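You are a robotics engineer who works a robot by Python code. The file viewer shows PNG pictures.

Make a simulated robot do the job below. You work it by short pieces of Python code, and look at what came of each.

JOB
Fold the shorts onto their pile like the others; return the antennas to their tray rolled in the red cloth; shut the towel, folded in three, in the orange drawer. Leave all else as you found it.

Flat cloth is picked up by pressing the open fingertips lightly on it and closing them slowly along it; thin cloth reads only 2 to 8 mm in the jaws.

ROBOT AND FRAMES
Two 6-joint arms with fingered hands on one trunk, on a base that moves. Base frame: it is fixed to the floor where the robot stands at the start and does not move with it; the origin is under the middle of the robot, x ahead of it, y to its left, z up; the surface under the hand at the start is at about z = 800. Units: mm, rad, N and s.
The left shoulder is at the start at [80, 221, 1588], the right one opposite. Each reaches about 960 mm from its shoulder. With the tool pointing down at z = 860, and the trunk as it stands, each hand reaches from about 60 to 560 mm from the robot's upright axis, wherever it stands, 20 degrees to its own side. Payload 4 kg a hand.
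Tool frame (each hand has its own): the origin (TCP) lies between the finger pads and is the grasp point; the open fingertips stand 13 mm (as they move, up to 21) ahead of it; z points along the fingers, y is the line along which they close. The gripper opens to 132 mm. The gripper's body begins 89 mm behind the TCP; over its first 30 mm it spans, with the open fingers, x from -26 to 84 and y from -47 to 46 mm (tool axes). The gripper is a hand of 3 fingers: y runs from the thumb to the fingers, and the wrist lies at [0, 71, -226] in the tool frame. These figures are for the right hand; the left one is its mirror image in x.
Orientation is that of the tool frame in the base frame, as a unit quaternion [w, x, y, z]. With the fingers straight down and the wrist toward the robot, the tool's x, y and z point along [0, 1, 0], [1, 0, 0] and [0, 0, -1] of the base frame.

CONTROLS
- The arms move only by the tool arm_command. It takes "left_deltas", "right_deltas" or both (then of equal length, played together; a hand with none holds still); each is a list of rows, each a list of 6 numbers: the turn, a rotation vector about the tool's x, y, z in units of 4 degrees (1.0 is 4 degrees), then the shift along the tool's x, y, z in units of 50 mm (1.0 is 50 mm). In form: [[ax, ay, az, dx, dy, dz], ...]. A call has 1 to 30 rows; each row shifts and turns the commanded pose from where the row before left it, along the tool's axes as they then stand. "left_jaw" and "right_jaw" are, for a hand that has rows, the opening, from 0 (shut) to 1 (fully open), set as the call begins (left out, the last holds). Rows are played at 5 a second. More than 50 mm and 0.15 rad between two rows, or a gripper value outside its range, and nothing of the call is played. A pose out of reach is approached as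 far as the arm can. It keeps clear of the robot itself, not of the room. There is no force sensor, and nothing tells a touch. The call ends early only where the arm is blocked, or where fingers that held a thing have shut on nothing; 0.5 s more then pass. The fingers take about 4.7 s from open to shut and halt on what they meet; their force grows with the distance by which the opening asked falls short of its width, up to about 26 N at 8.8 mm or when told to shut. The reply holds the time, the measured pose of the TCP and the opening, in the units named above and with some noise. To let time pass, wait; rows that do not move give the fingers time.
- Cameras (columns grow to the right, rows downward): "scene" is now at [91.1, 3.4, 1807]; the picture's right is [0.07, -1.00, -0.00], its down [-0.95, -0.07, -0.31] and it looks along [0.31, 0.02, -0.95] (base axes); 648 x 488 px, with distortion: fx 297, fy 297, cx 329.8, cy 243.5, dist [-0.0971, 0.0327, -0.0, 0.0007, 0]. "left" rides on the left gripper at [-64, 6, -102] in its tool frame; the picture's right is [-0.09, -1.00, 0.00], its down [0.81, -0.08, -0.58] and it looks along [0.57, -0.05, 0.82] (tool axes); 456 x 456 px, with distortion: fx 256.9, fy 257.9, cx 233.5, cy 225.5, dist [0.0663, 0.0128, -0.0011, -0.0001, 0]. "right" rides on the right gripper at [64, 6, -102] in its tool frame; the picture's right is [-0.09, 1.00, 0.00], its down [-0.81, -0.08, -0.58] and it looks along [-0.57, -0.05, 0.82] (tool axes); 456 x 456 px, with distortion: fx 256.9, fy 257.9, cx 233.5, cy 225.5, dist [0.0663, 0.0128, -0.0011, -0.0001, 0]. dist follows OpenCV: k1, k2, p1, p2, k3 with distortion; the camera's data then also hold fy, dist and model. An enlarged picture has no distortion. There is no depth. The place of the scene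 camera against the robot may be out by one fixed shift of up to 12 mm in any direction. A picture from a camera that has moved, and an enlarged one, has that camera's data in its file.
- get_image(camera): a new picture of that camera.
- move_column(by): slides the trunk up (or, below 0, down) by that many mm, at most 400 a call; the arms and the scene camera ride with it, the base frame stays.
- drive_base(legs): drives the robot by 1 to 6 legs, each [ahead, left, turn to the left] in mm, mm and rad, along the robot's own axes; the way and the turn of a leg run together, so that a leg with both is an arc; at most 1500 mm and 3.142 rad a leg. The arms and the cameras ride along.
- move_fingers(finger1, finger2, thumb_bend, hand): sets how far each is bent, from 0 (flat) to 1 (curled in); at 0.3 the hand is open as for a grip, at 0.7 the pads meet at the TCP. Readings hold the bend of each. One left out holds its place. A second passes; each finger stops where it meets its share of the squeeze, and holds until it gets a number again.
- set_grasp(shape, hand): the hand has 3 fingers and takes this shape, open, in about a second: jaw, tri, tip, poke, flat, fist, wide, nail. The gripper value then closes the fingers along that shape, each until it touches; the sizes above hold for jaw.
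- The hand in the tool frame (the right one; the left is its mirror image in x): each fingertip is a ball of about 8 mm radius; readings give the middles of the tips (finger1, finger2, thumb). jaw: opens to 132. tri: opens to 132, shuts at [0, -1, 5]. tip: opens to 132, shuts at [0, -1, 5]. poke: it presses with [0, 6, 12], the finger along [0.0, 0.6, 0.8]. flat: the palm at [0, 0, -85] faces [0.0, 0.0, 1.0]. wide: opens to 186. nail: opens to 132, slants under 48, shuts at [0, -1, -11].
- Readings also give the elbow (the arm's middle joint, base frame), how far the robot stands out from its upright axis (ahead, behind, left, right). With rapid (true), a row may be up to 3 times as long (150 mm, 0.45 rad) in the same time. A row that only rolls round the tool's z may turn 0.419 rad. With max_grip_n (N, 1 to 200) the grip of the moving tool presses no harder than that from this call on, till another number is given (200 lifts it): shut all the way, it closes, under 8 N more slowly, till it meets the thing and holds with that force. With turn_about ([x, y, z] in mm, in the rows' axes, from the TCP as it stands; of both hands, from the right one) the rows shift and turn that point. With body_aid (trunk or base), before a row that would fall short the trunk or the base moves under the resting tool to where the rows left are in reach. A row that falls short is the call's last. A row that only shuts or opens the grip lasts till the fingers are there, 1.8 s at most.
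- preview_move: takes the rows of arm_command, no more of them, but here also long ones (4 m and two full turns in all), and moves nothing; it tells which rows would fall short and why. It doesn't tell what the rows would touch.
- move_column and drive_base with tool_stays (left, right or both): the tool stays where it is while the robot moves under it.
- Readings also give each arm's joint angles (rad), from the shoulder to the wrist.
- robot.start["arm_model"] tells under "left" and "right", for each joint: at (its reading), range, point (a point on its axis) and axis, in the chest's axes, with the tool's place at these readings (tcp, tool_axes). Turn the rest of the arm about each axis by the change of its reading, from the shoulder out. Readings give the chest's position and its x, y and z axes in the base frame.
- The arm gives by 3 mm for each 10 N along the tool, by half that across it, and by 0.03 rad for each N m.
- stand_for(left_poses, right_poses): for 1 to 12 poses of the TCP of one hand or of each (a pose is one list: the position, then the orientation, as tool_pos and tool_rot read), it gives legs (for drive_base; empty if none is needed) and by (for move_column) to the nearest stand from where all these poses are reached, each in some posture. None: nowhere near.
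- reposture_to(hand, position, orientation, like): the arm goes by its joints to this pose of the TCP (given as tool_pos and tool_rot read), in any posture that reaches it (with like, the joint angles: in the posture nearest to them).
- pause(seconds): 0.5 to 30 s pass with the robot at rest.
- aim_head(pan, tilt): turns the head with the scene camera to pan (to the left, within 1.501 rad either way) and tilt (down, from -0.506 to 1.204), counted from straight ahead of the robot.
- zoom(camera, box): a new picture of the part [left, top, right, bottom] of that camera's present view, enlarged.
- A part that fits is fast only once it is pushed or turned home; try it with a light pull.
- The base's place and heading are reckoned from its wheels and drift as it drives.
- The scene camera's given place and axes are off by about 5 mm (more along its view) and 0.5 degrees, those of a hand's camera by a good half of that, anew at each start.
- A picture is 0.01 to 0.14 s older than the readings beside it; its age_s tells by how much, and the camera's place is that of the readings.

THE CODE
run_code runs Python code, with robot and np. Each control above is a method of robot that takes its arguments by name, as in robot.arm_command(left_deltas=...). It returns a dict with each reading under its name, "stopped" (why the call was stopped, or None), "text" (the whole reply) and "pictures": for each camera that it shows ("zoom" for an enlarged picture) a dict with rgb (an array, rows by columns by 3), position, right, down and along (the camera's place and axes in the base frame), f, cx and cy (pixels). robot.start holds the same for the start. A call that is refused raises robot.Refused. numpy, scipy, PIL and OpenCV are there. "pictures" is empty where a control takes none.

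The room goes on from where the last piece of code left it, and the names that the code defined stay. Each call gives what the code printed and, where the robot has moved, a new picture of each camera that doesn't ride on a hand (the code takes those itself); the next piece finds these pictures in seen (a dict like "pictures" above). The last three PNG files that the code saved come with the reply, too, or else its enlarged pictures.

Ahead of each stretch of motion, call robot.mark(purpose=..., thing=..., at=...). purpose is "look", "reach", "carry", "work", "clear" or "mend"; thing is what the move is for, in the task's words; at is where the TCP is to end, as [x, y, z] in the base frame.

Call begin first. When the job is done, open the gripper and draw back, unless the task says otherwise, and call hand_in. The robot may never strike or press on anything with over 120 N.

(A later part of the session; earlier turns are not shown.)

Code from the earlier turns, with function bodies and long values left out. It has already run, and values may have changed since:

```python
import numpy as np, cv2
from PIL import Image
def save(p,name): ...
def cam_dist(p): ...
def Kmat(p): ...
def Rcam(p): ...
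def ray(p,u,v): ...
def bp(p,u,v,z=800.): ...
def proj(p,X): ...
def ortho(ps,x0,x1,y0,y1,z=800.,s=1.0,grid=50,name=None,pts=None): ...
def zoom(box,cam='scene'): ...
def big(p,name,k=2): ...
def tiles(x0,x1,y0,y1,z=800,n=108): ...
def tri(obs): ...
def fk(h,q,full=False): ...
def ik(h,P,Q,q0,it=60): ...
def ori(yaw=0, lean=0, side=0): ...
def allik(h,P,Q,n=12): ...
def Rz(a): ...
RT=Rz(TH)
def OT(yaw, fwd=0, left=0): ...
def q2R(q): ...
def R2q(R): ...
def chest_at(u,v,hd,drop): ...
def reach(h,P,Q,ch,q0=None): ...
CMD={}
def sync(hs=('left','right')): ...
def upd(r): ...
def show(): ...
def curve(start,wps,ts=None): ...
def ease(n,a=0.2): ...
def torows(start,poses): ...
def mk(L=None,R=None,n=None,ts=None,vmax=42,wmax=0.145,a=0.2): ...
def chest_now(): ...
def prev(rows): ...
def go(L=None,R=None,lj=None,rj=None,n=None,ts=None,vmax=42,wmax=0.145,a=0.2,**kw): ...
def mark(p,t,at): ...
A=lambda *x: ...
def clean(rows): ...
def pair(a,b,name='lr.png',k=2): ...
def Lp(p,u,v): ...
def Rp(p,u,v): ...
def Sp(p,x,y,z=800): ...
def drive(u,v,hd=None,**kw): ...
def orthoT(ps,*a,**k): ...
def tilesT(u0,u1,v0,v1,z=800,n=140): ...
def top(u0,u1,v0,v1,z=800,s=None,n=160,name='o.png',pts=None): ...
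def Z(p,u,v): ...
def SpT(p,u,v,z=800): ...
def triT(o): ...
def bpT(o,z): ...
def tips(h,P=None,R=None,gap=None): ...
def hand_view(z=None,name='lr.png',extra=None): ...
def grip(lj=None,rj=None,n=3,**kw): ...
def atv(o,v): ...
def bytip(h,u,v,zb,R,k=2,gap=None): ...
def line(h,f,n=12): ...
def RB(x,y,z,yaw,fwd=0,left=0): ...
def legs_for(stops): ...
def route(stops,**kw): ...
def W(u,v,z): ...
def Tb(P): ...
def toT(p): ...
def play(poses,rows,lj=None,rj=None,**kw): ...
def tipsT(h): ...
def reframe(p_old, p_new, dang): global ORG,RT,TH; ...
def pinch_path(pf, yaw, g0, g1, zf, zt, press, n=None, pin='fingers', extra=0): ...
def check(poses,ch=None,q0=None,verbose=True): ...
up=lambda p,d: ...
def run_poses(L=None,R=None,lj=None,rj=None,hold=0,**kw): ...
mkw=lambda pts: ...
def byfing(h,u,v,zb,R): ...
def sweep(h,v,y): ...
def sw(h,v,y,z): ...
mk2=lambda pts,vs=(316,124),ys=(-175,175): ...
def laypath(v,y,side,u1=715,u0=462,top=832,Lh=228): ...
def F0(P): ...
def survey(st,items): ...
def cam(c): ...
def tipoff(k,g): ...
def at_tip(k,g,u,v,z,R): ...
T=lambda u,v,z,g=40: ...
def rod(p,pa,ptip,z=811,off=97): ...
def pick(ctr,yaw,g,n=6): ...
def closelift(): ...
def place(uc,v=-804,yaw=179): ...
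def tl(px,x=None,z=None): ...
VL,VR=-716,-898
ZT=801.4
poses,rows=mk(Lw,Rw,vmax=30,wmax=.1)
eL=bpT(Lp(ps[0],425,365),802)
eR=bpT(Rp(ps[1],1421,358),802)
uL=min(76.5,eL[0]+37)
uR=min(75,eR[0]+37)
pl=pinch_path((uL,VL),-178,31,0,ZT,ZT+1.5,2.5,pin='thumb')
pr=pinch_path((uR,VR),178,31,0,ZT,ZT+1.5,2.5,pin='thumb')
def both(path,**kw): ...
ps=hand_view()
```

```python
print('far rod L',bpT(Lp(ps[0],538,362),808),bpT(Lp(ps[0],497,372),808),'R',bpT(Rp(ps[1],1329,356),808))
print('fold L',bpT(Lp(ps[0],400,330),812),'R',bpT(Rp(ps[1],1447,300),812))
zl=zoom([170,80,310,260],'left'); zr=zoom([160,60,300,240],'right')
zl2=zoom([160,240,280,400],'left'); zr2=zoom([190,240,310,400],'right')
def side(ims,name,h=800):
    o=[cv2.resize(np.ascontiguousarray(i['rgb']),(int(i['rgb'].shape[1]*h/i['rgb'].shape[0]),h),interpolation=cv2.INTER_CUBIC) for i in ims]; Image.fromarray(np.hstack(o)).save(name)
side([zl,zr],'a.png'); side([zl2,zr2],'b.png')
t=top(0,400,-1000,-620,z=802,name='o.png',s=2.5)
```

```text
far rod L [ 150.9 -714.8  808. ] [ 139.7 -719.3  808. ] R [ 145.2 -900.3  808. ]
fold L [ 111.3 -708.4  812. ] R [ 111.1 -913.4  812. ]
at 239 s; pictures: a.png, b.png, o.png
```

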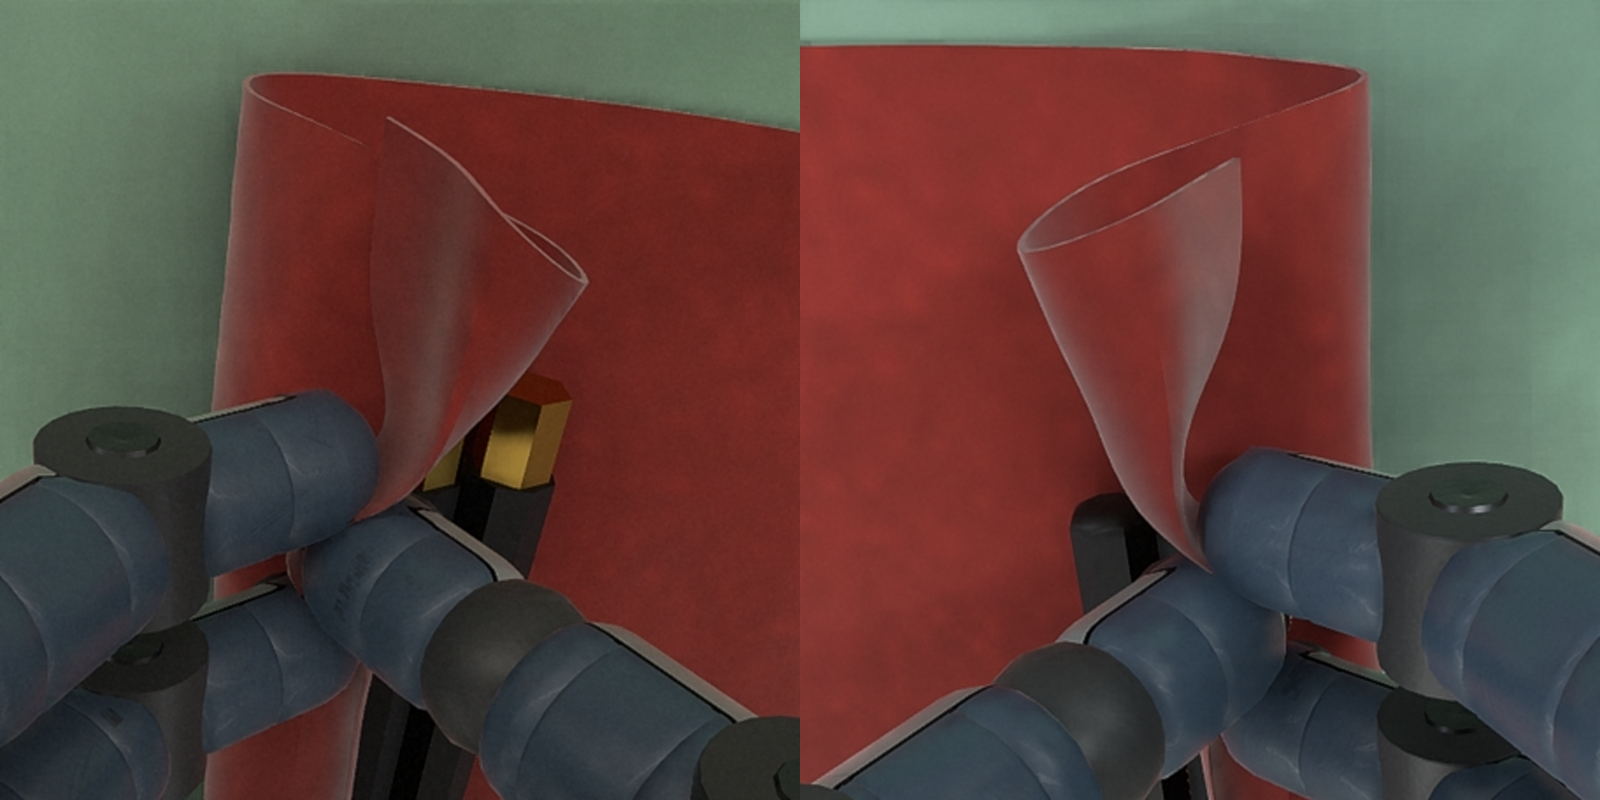

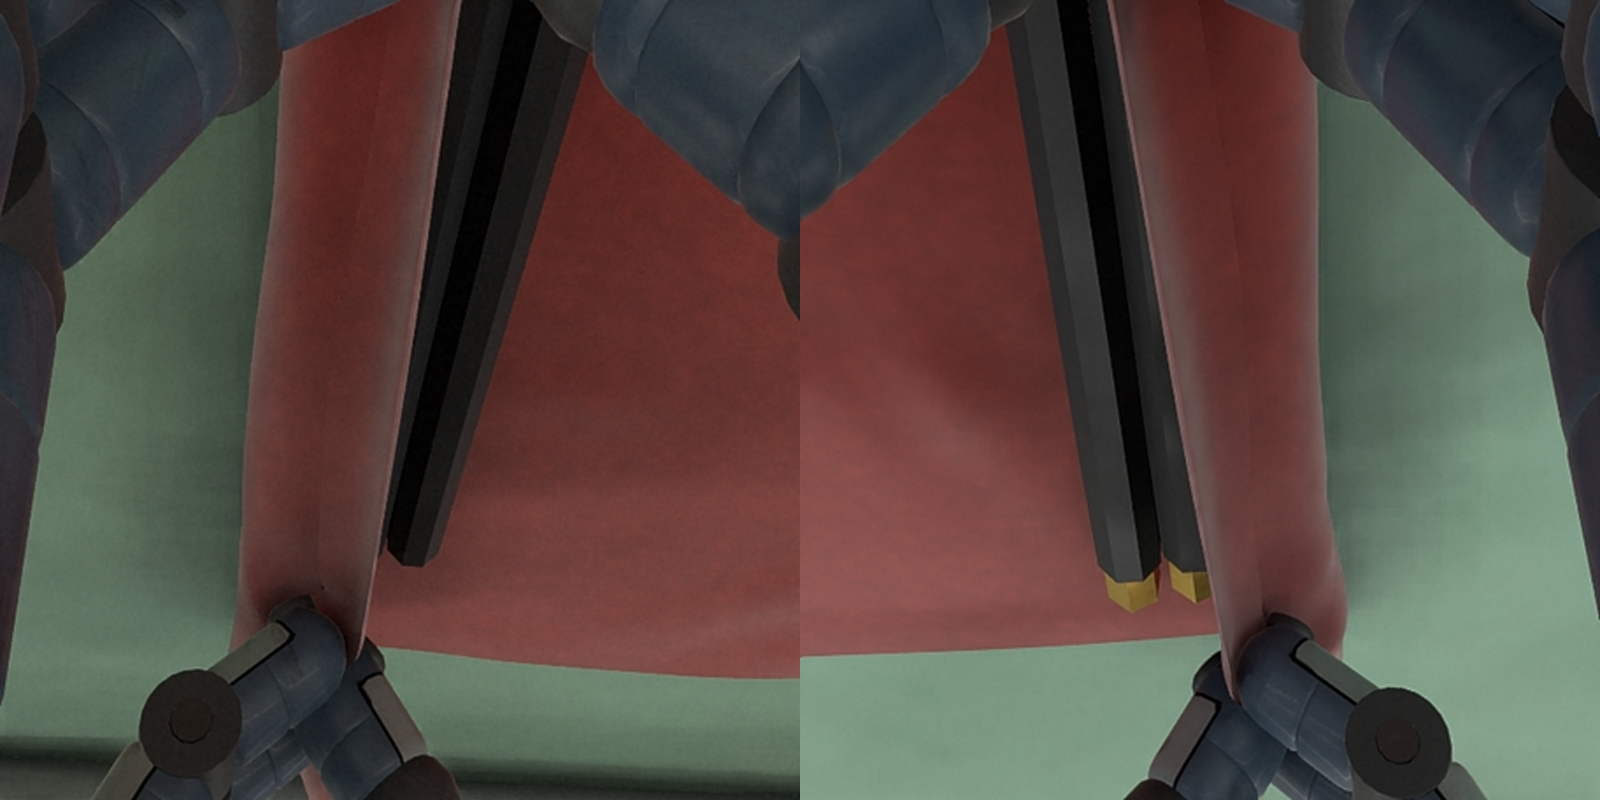

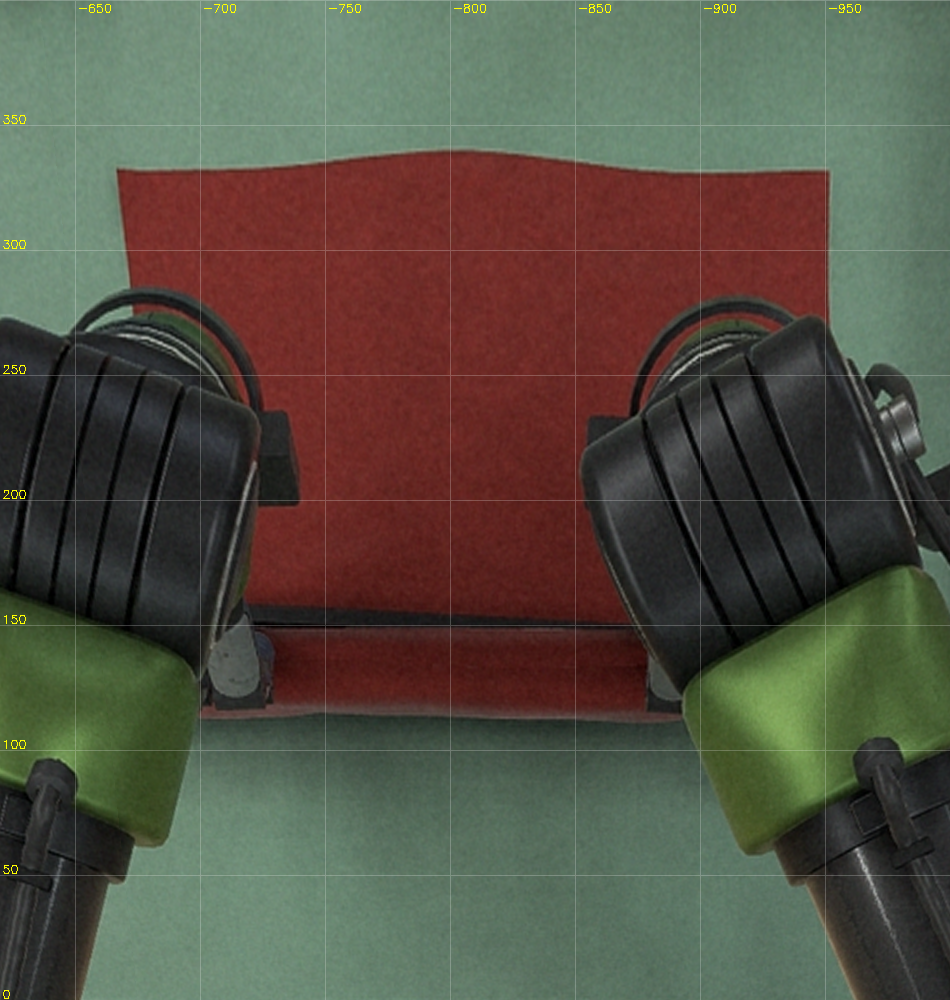

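```python
both([(142,839,3),(153,831,8)],n=4,lj=0,rj=0)
ps=hand_view()
zl=zoom([170,80,310,260],'left'); zr=zoom([160,60,300,240],'right')
zl2=zoom([160,240,280,400],'left'); zr2=zoom([190,240,310,400],'right')
side([zl,zl2,zr2,zr],'a.png',600); print(tipsT('left'),tipsT('right'))
```

```text
left n 4 maxerr 0.0 bad [] margins [1.58 1.07 0.76 2.56 0.95 0.22] step 0.06 min|j6| 0.90 joint-table 245 end [-0.29 -0.08  0.    1.78 -0.3  -0.9  -2.73]
right n 4 maxerr 0.0 bad [] margins [1.41 1.13 0.82 2.42 0.91 0.4 ] step 0.05 min|j6| 0.96 joint-table 245 end [-0.46 -0.02  0.    1.71 -0.44 -0.96 -2.53]
arm-arm 177
left at [ 153.4 -718.   831.8] err [ 0.4 -2.   0.8] rot 0.009 gap 0.0
right at [ 152.7 -898.2  831.8] err [ 0.7 -0.2  0.8] rot 0.002 gap 0.0
[[ 149.5 -706.3  827.1]
 [ 148.9 -730.8  826.2]
 [ 157.6 -717.5  828.3]] [[ 149.4 -910.2  825.2]
 [ 150.5 -885.6  824.9]
 [ 157.2 -897.5  828.2]]
at 240 s; pictures: scene, lr.png
```

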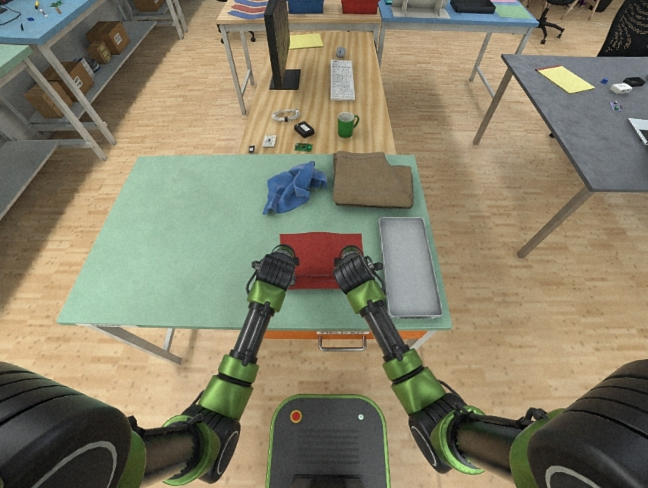

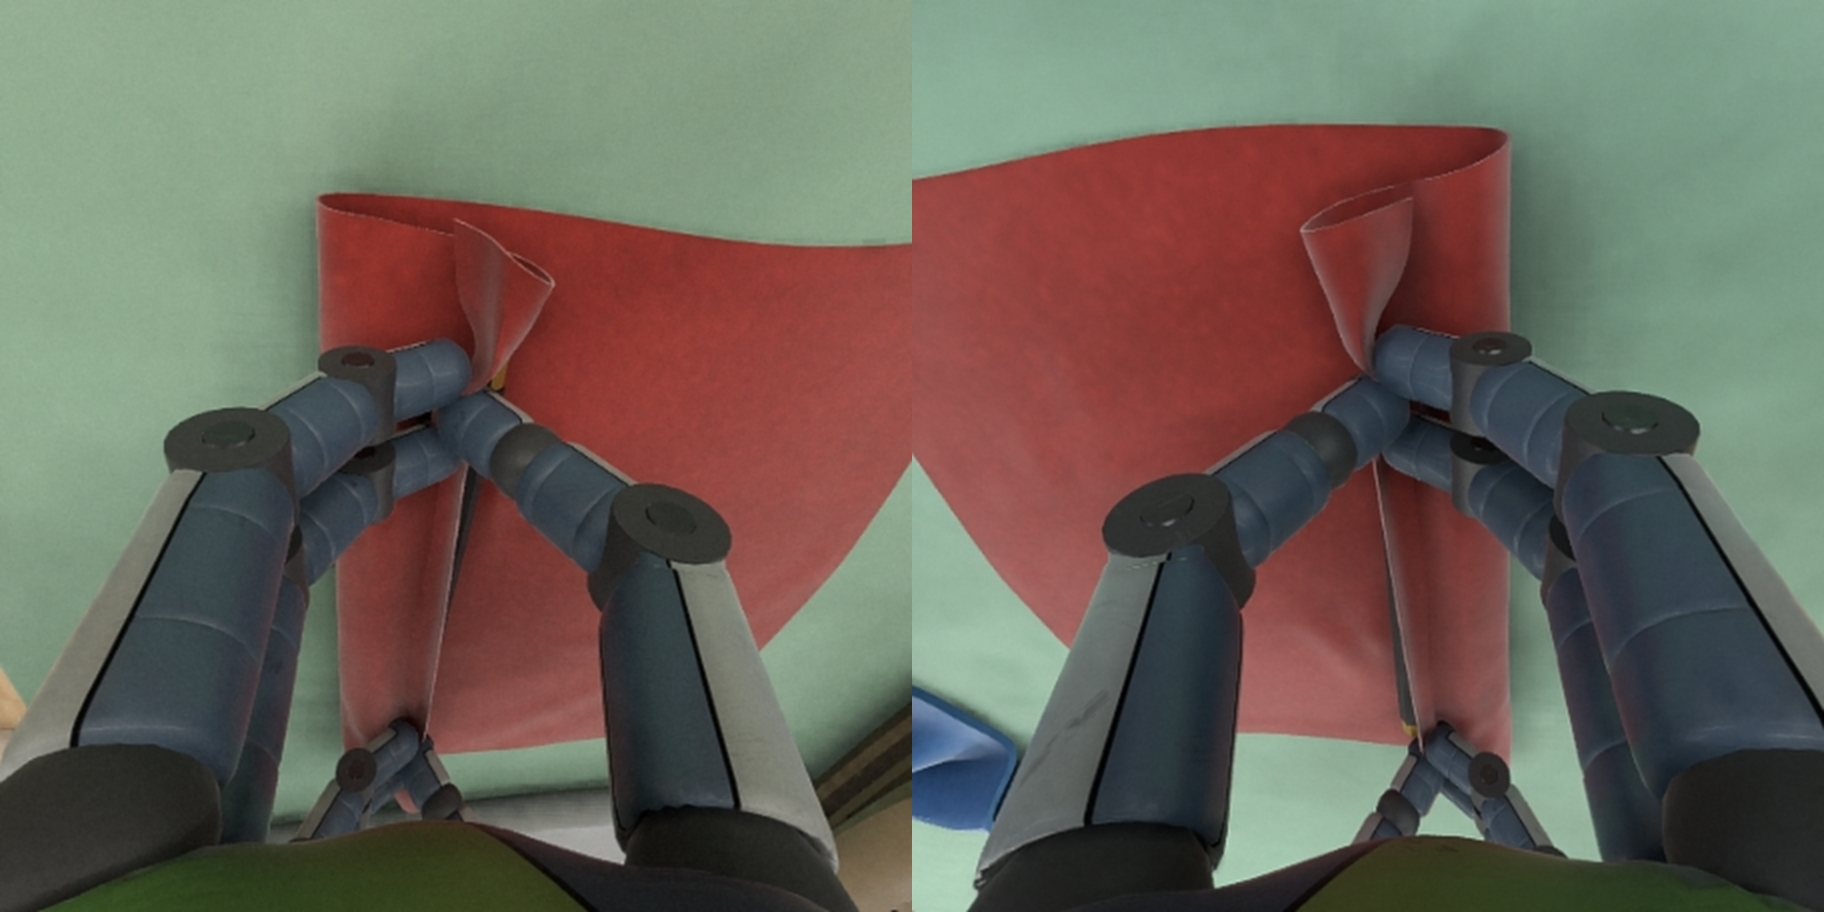

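```python
print('far rod edge L',bpT(Lp(ps[0],505,380),808),bpT(Lp(ps[0],470,510),808),'R',bpT(Rp(ps[1],1385,600),808))
print('fold L',bpT(Lp(ps[0],323,330),809),'R',bpT(Rp(ps[1],1510,300),809))
side([zl,zl2,zr2,zr],'c.png',600)
import os; print(os.getcwd())
t=top(60,260,-1000,-620,z=810,name='o.png',s=3.5,n=110)
```

```text
far rod edge L [ 170.2 -717.5  808. ] [ 166.5 -765.6  808. ] R [ 169.7 -801.1  808. ]
fold L [ 122.3 -706.   809. ] R [ 125.2 -915.2  809. ]
/workdir/runs/start0
at 240 s; pictures: o.png
```

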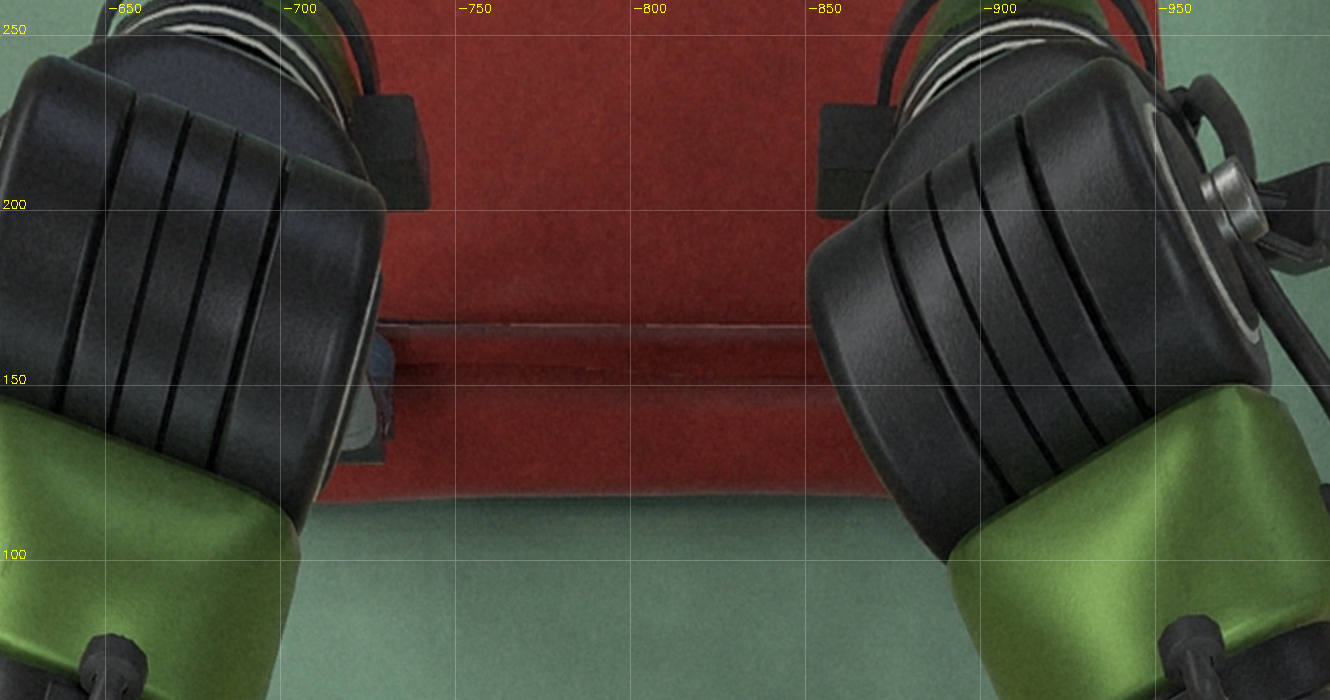

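```python
pl=pinch_path((295,VL),-178,31,0,ZT+1,ZT,2.5,pin='fingers'); pr=pinch_path((293,VR),178,31,0,ZT+1,ZT,2.5,pin='fingers')
mark('clear','near flap of the red cloth',W(170,VR,835))
def P2(path): return [(W(u,VL,z),OT(-178,f)) for u,z,f in path],[(W(u-1,VR,z),OT(178,f)) for u,z,f in path]
L_,R_=P2([(157,830,8),(161,829.5,8),(165,829.5,8),(170,831,8),(178,838,7)])
run_poses(L_,R_,lj=31,rj=31)
mark('reach','far edge of the red cloth',pr[0][0])
L_,R_=P2([(235,856,4)])
poses,rows=mk(L_+[up(pl[0],22)],R_+[up(pr[0],22)],vmax=30); check(poses)
if clean(rows): play(poses,rows)
ps=hand_view(802)
t=top(60,260,-1000,-620,z=810,name='o.png',s=3.5,n=110)
```

```text
left at [ 178.7 -717.1  837.4] err [ 0.7 -1.1 -0.6] rot 0.007 gap 33.3
right at [ 177.8 -899.1  837. ] err [ 0.8 -1.1 -1. ] rot 0.004 gap 32.8
left n 6 maxerr 0.0 bad [] margins [1.61 1.19 0.87 2.61 1.   0.13] step 0.18 min|j6| 0.92 joint-table 262 end [-0.18  0.49  0.    1.08 -0.16 -0.92 -2.87]
right n 6 maxerr 0.0 bad [] margins [1.46 1.24 0.93 2.49 0.98 0.28] step 0.18 min|j6| 0.92 joint-table 262 end [-0.3   0.53  0.    1.   -0.25 -0.92 -2.72]
arm-arm 177
left at [ 319.  -715.7  834.4] err [ 0.3 -0.6  0.5] rot 0.005 gap 33.3
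right at [ 317.1 -899.7  833.7] err [ 0.5 -0.9 -0.2] rot 0.004 gap 32.5
at 244 s; pictures: scene, lr.png, o.png
```

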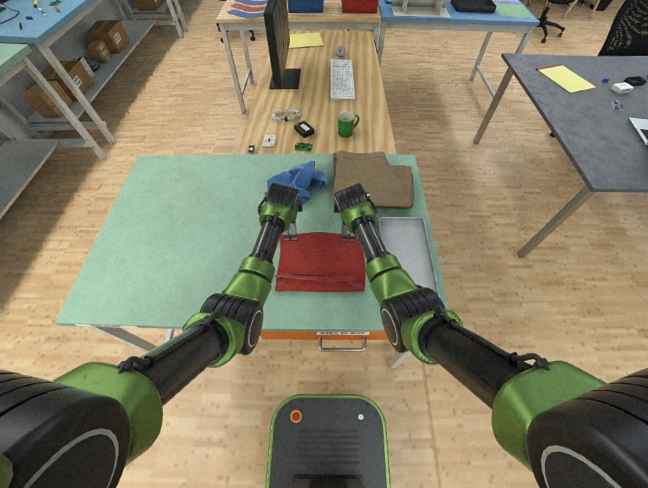

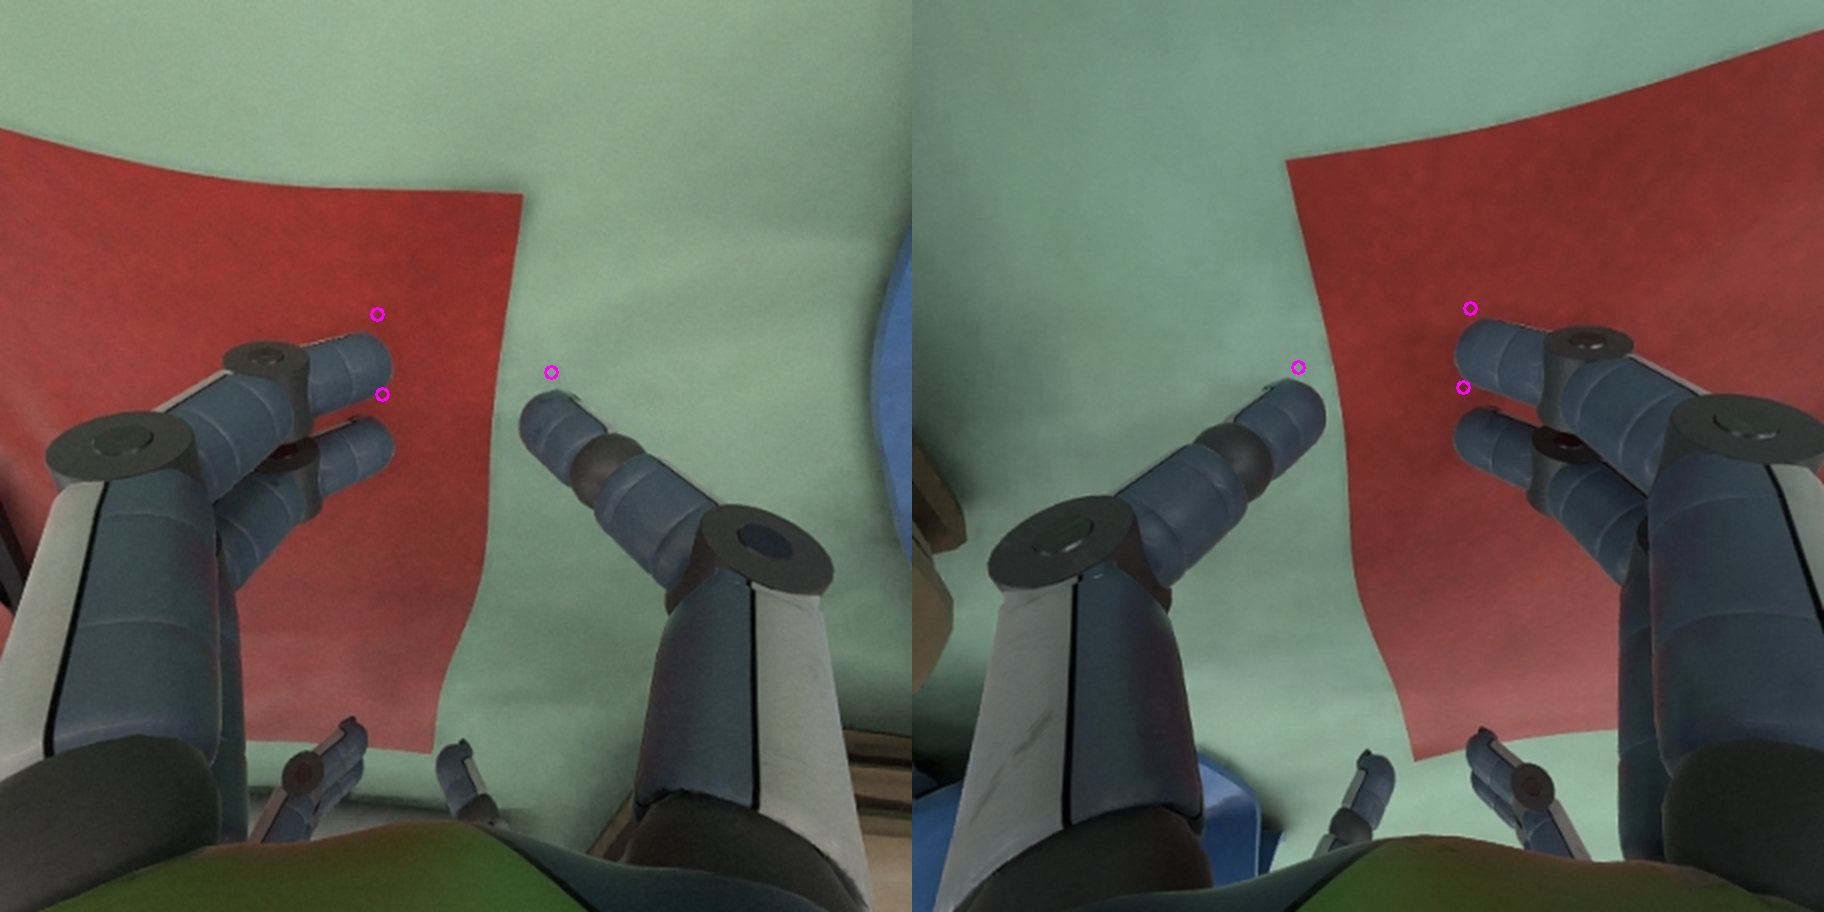

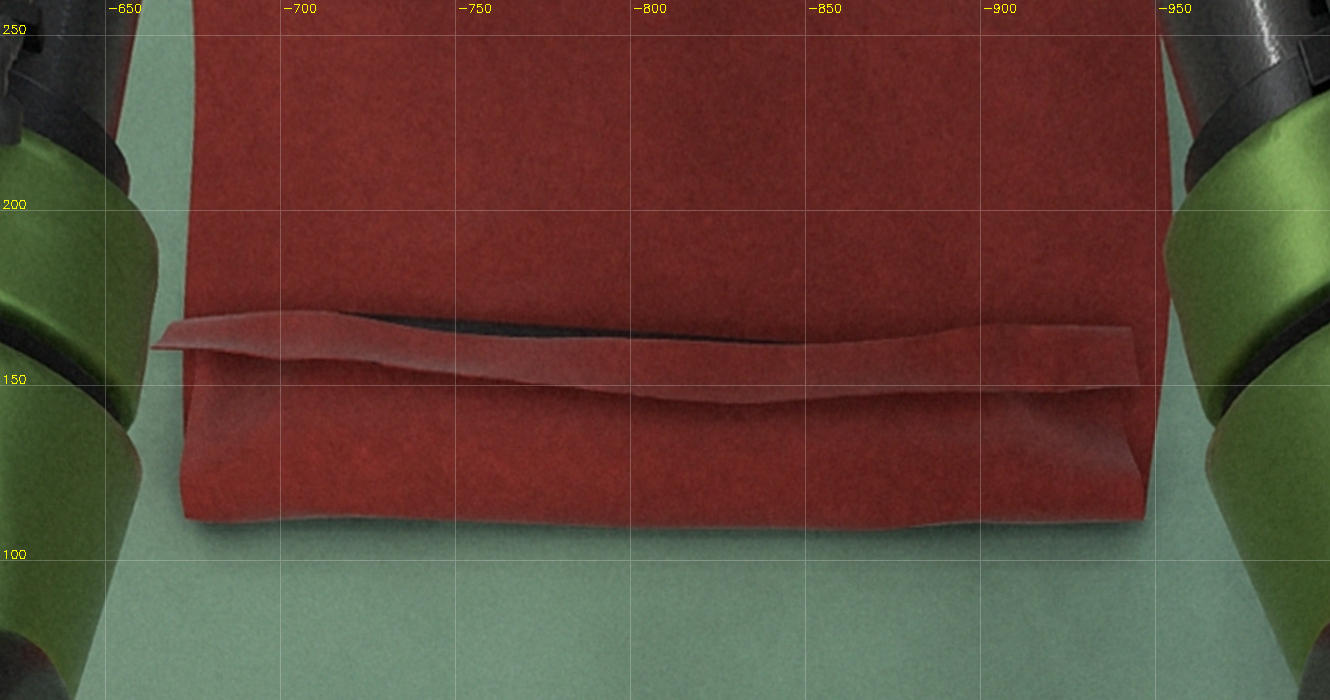

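```python
eL=bpT(Lp(ps[0],498,370),802); eR=bpT(Rp(ps[1],1333,362),802); print(eL,eR)
pl=pinch_path((eL[0]-37,VL),-178,33,0,ZT+1,ZT,2.5,pin='fingers'); pr=pinch_path((eR[0]-37,VR),178,33,0,ZT+1,ZT,2.5,pin='fingers')
go([pl[0]],[pr[0]],n=4)
print(tipsT('left'),tipsT('right'))
run_poses(pl[1:],pr[1:],lj=0,rj=0,hold=1)
print(tipsT('left'),tipsT('right'))
ps=hand_view()
```

```text
[ 329.  -715.6  802. ] [ 332.  -900.8  802. ]
left at [ 318.2 -715.6  814.7] err [ 1.5 -0.5  2.8] rot 0.007 gap 33.3
right at [ 320.9 -900.1  814.7] err [ 1.2 -1.3  2.8] rot 0.008 gap 31.9
[[ 293.3 -704.5  811. ]
 [ 295.6 -728.6  810.4]
 [ 342.8 -714.8  810.8]] [[ 296.5 -910.9  811.4]
 [ 299.1 -887.6  810.1]
 [ 345.  -900.8  809.8]]
left at [ 302.1 -716.5  814.9] err [ 1.6 -0.8  3. ] rot 0.006 gap 0.0
right at [ 306.5 -899.   816. ] err [ 3.  -0.7  4.1] rot 0.011 gap 0.0
[[ 299.8 -705.4  809.8]
 [ 300.3 -728.2  809.8]
 [ 305.6 -716.4  811. ]] [[ 302.5 -910.8  810.4]
 [ 305.5 -887.4  809.9]
 [ 312.4 -898.8  810.3]]
at 248 s; pictures: scene, lr.png
```

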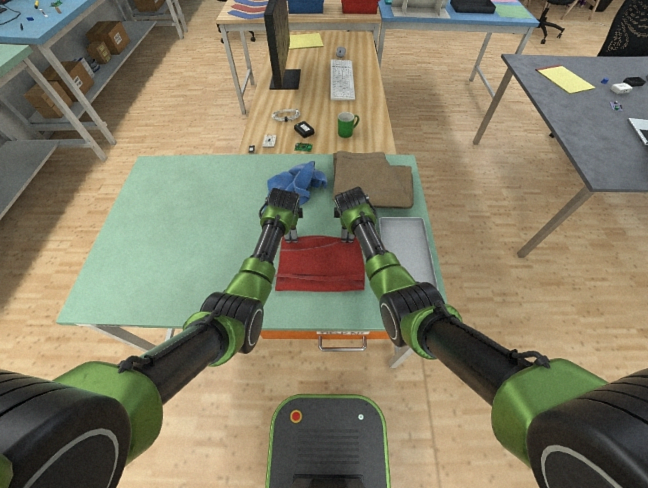

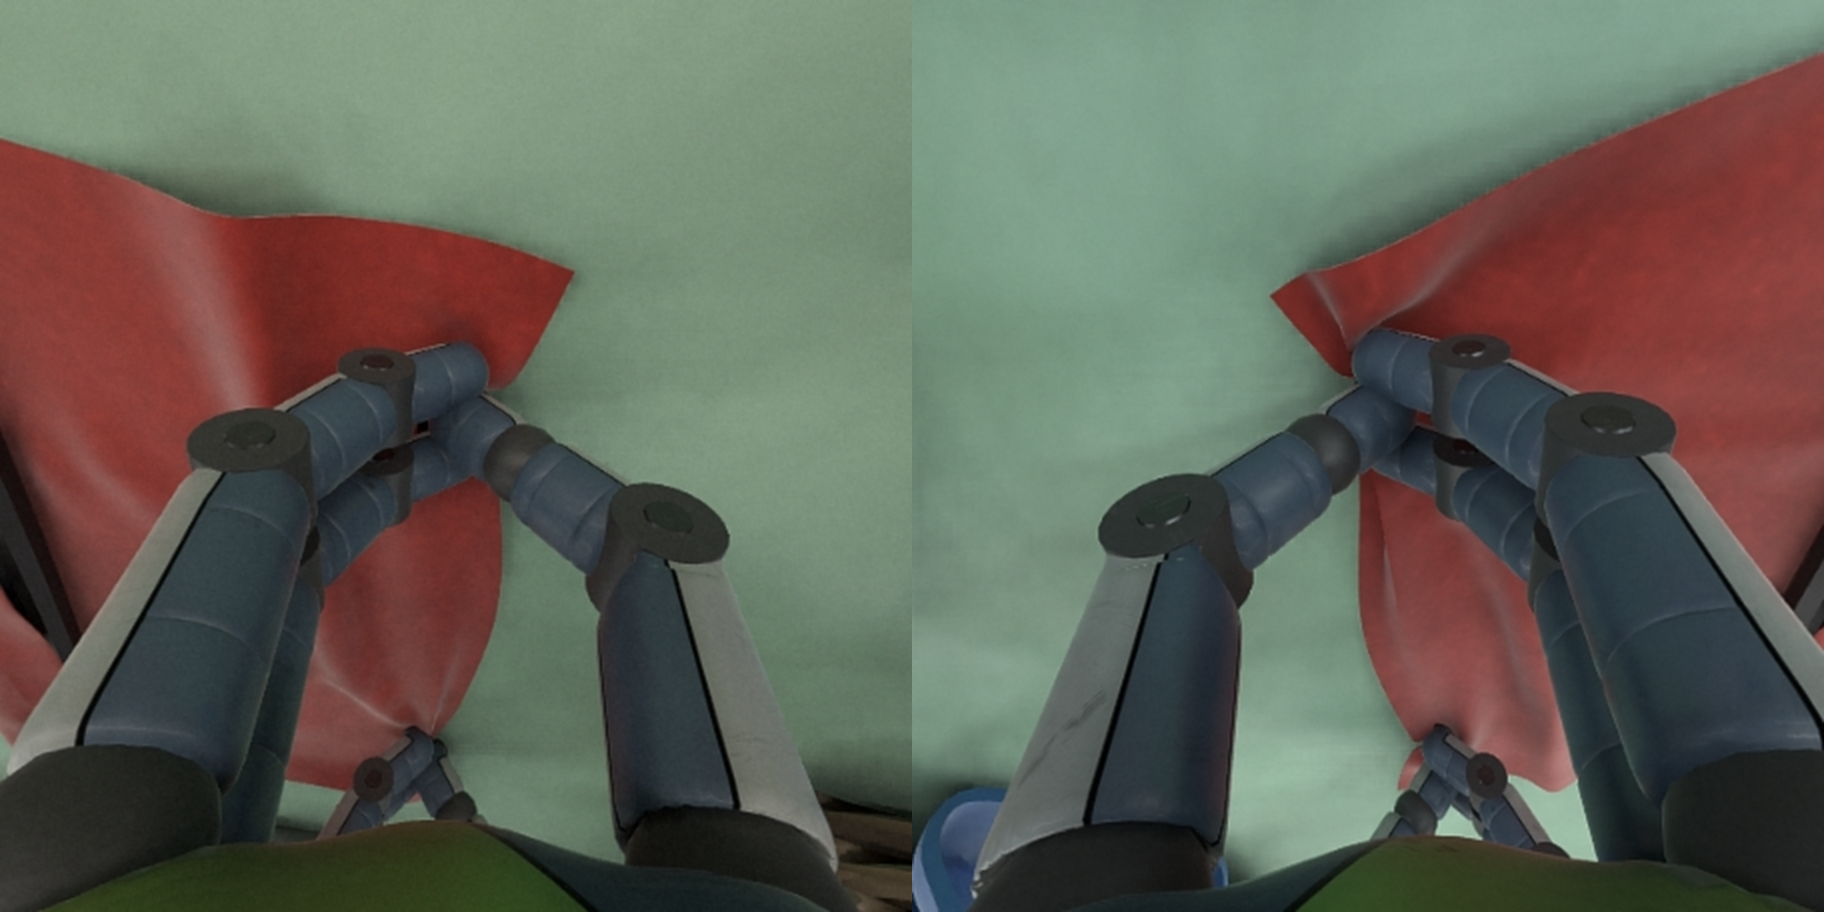

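```python
mark('work','red cloth: fold the far part over the antennas',W(290,VR,840))
go([(CMD['left'][0]+RT@A(-4,0,22),CMD['left'][1])],[(CMD['right'][0]+RT@A(-4,0,22),CMD['right'][1])],n=3,lj=0,rj=0)
ps=hand_view()
t=top(60,380,-1000,-620,z=803,name='o.png',s=3,n=110)
```

```text
left at [ 297.3 -716.3  834. ] err [ 0.7 -0.6  0.1] rot 0.003 gap 0.0
right at [ 300.5 -899.5  833. ] err [ 1.  -1.2 -0.9] rot 0.005 gap 0.0
at 249 s; pictures: scene, lr.png, o.png
```

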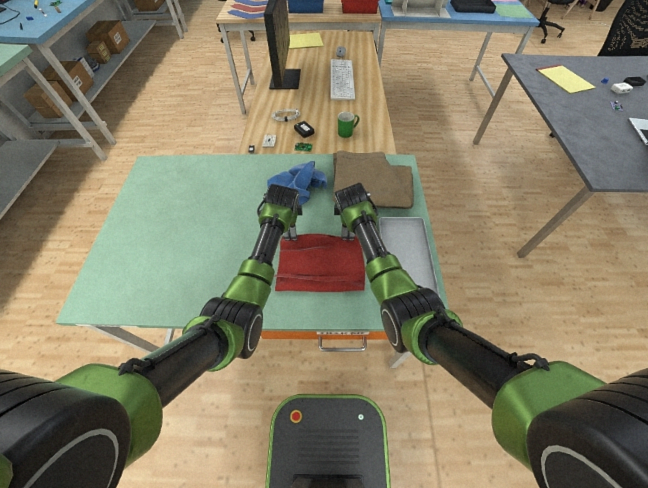

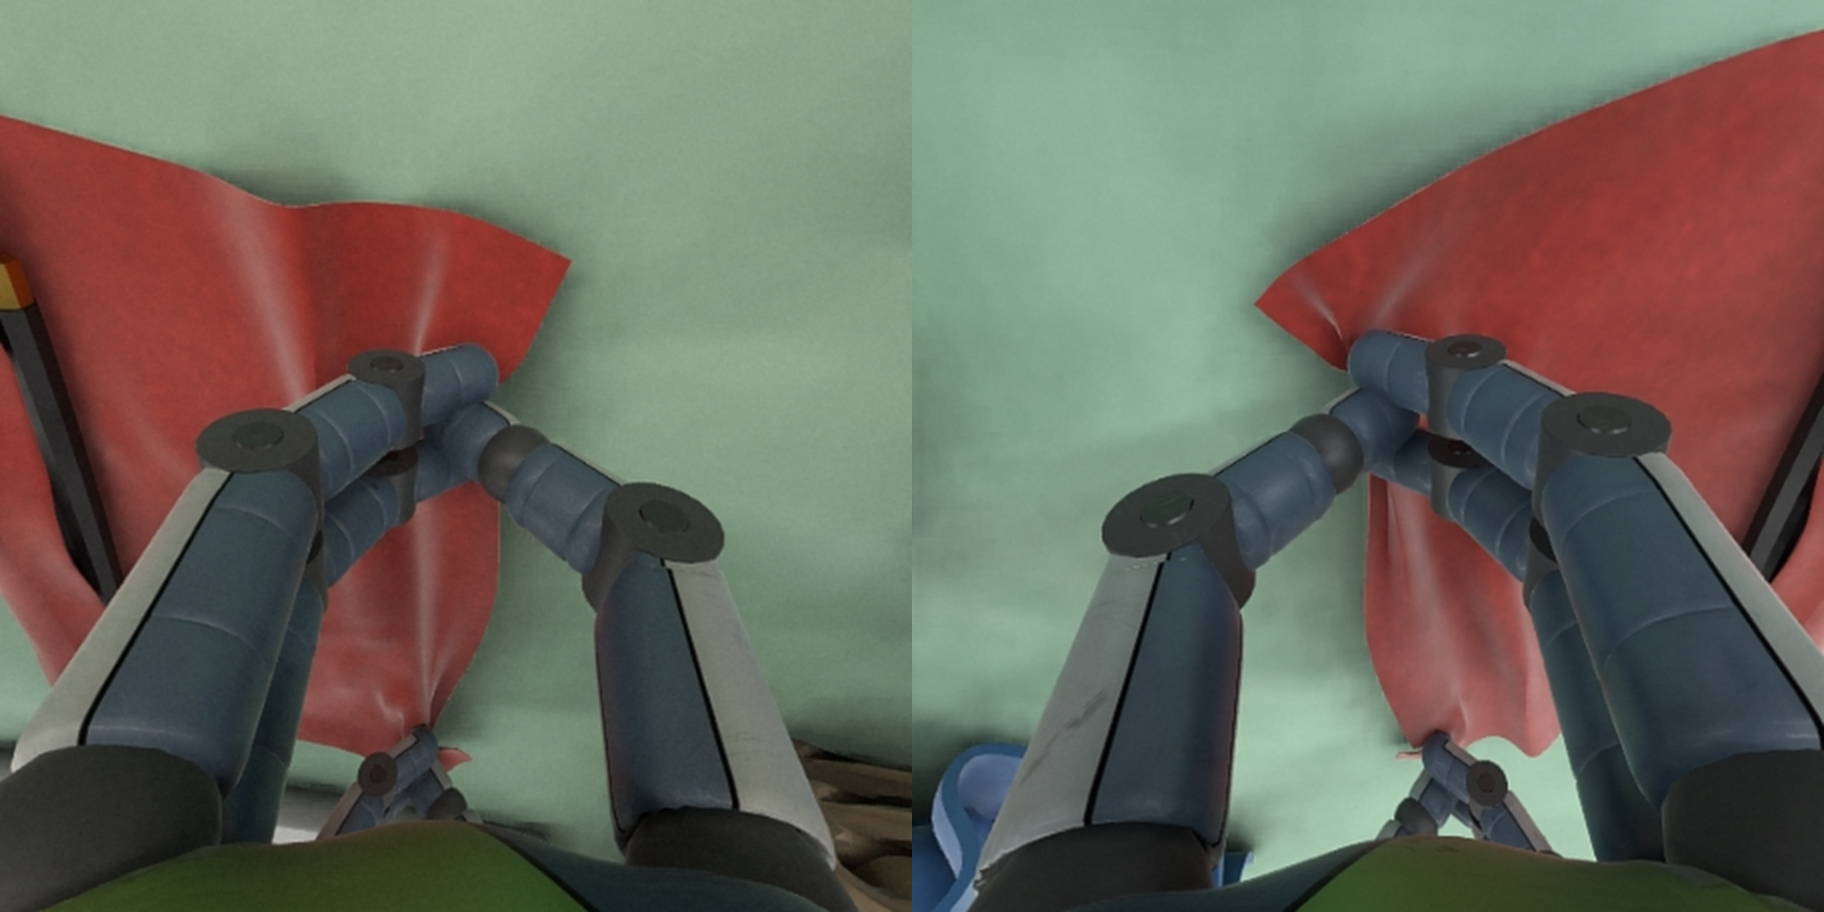

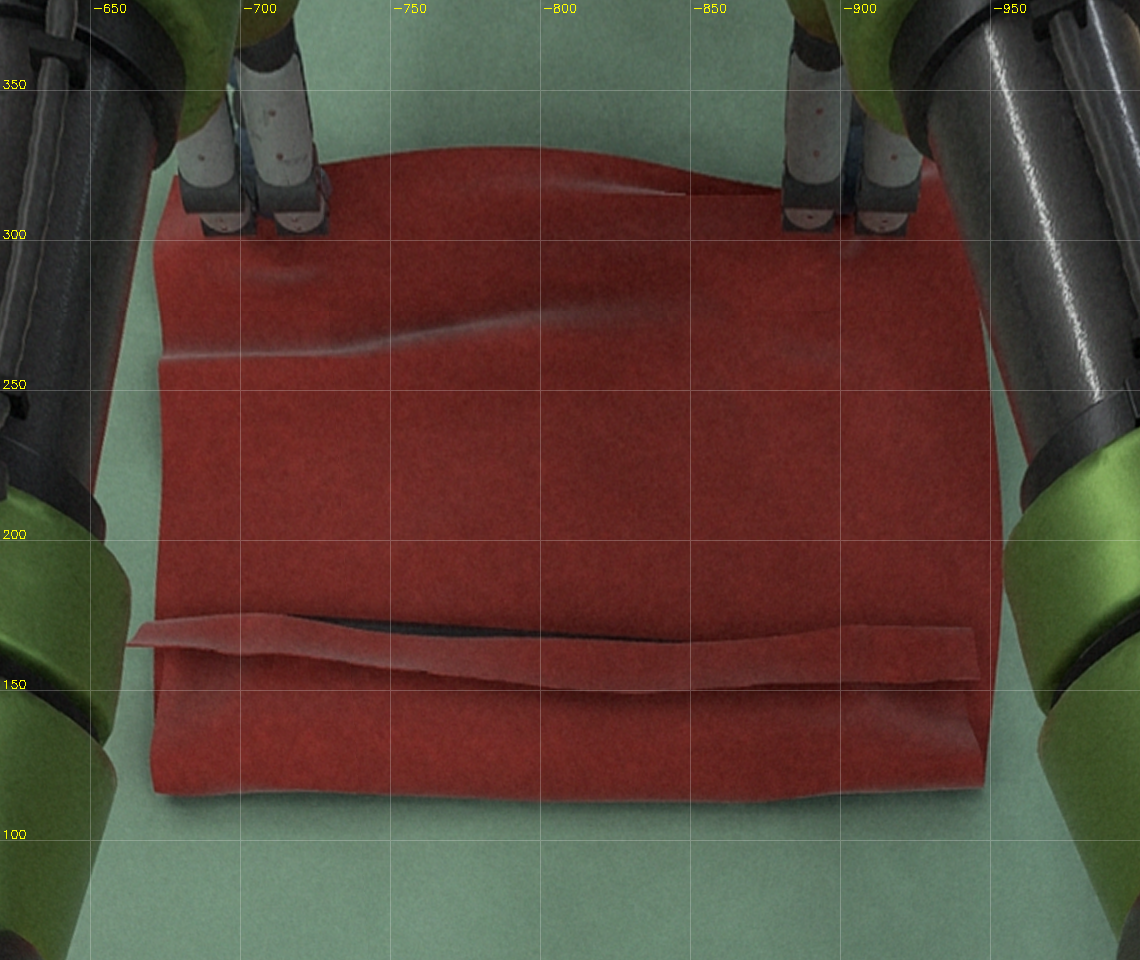

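```python
mark('work','red cloth: fold the far part over the antennas',W(20,VR,835))
both([(255,878,4),(170,908,14),(85,885,26),(22,842,35)],vmax=24,lj=0,rj=0)
ps=hand_view()
t=top(-20,260,-1000,-620,z=812,name='o.png',s=3,n=110)
```

```text
left n 17 maxerr 0.1 bad [] margins [1.17 0.56 0.47 1.49 0.95 0.11] step 0.22 min|j6| 0.65 joint-table 249 end [-0.7  -0.59  0.    1.98 -1.37 -0.71 -1.58]
right n 17 maxerr 0.0 bad [] margins [0.91 0.69 0.54 1.53 0.93 0.26] step 0.16 min|j6| 0.88 joint-table 250 end [-0.96 -0.46  0.    1.91 -1.33 -0.97 -1.58]
arm-arm 177
left at [  22.1 -716.9  842.5] err [ 0.1 -0.9  0.5] rot 0.003 gap 0.0
right at [  21.6 -898.5  841.6] err [ 0.6 -0.5 -0.4] rot 0.005 gap 0.0
at 255 s; pictures: scene, lr.png, o.png
```

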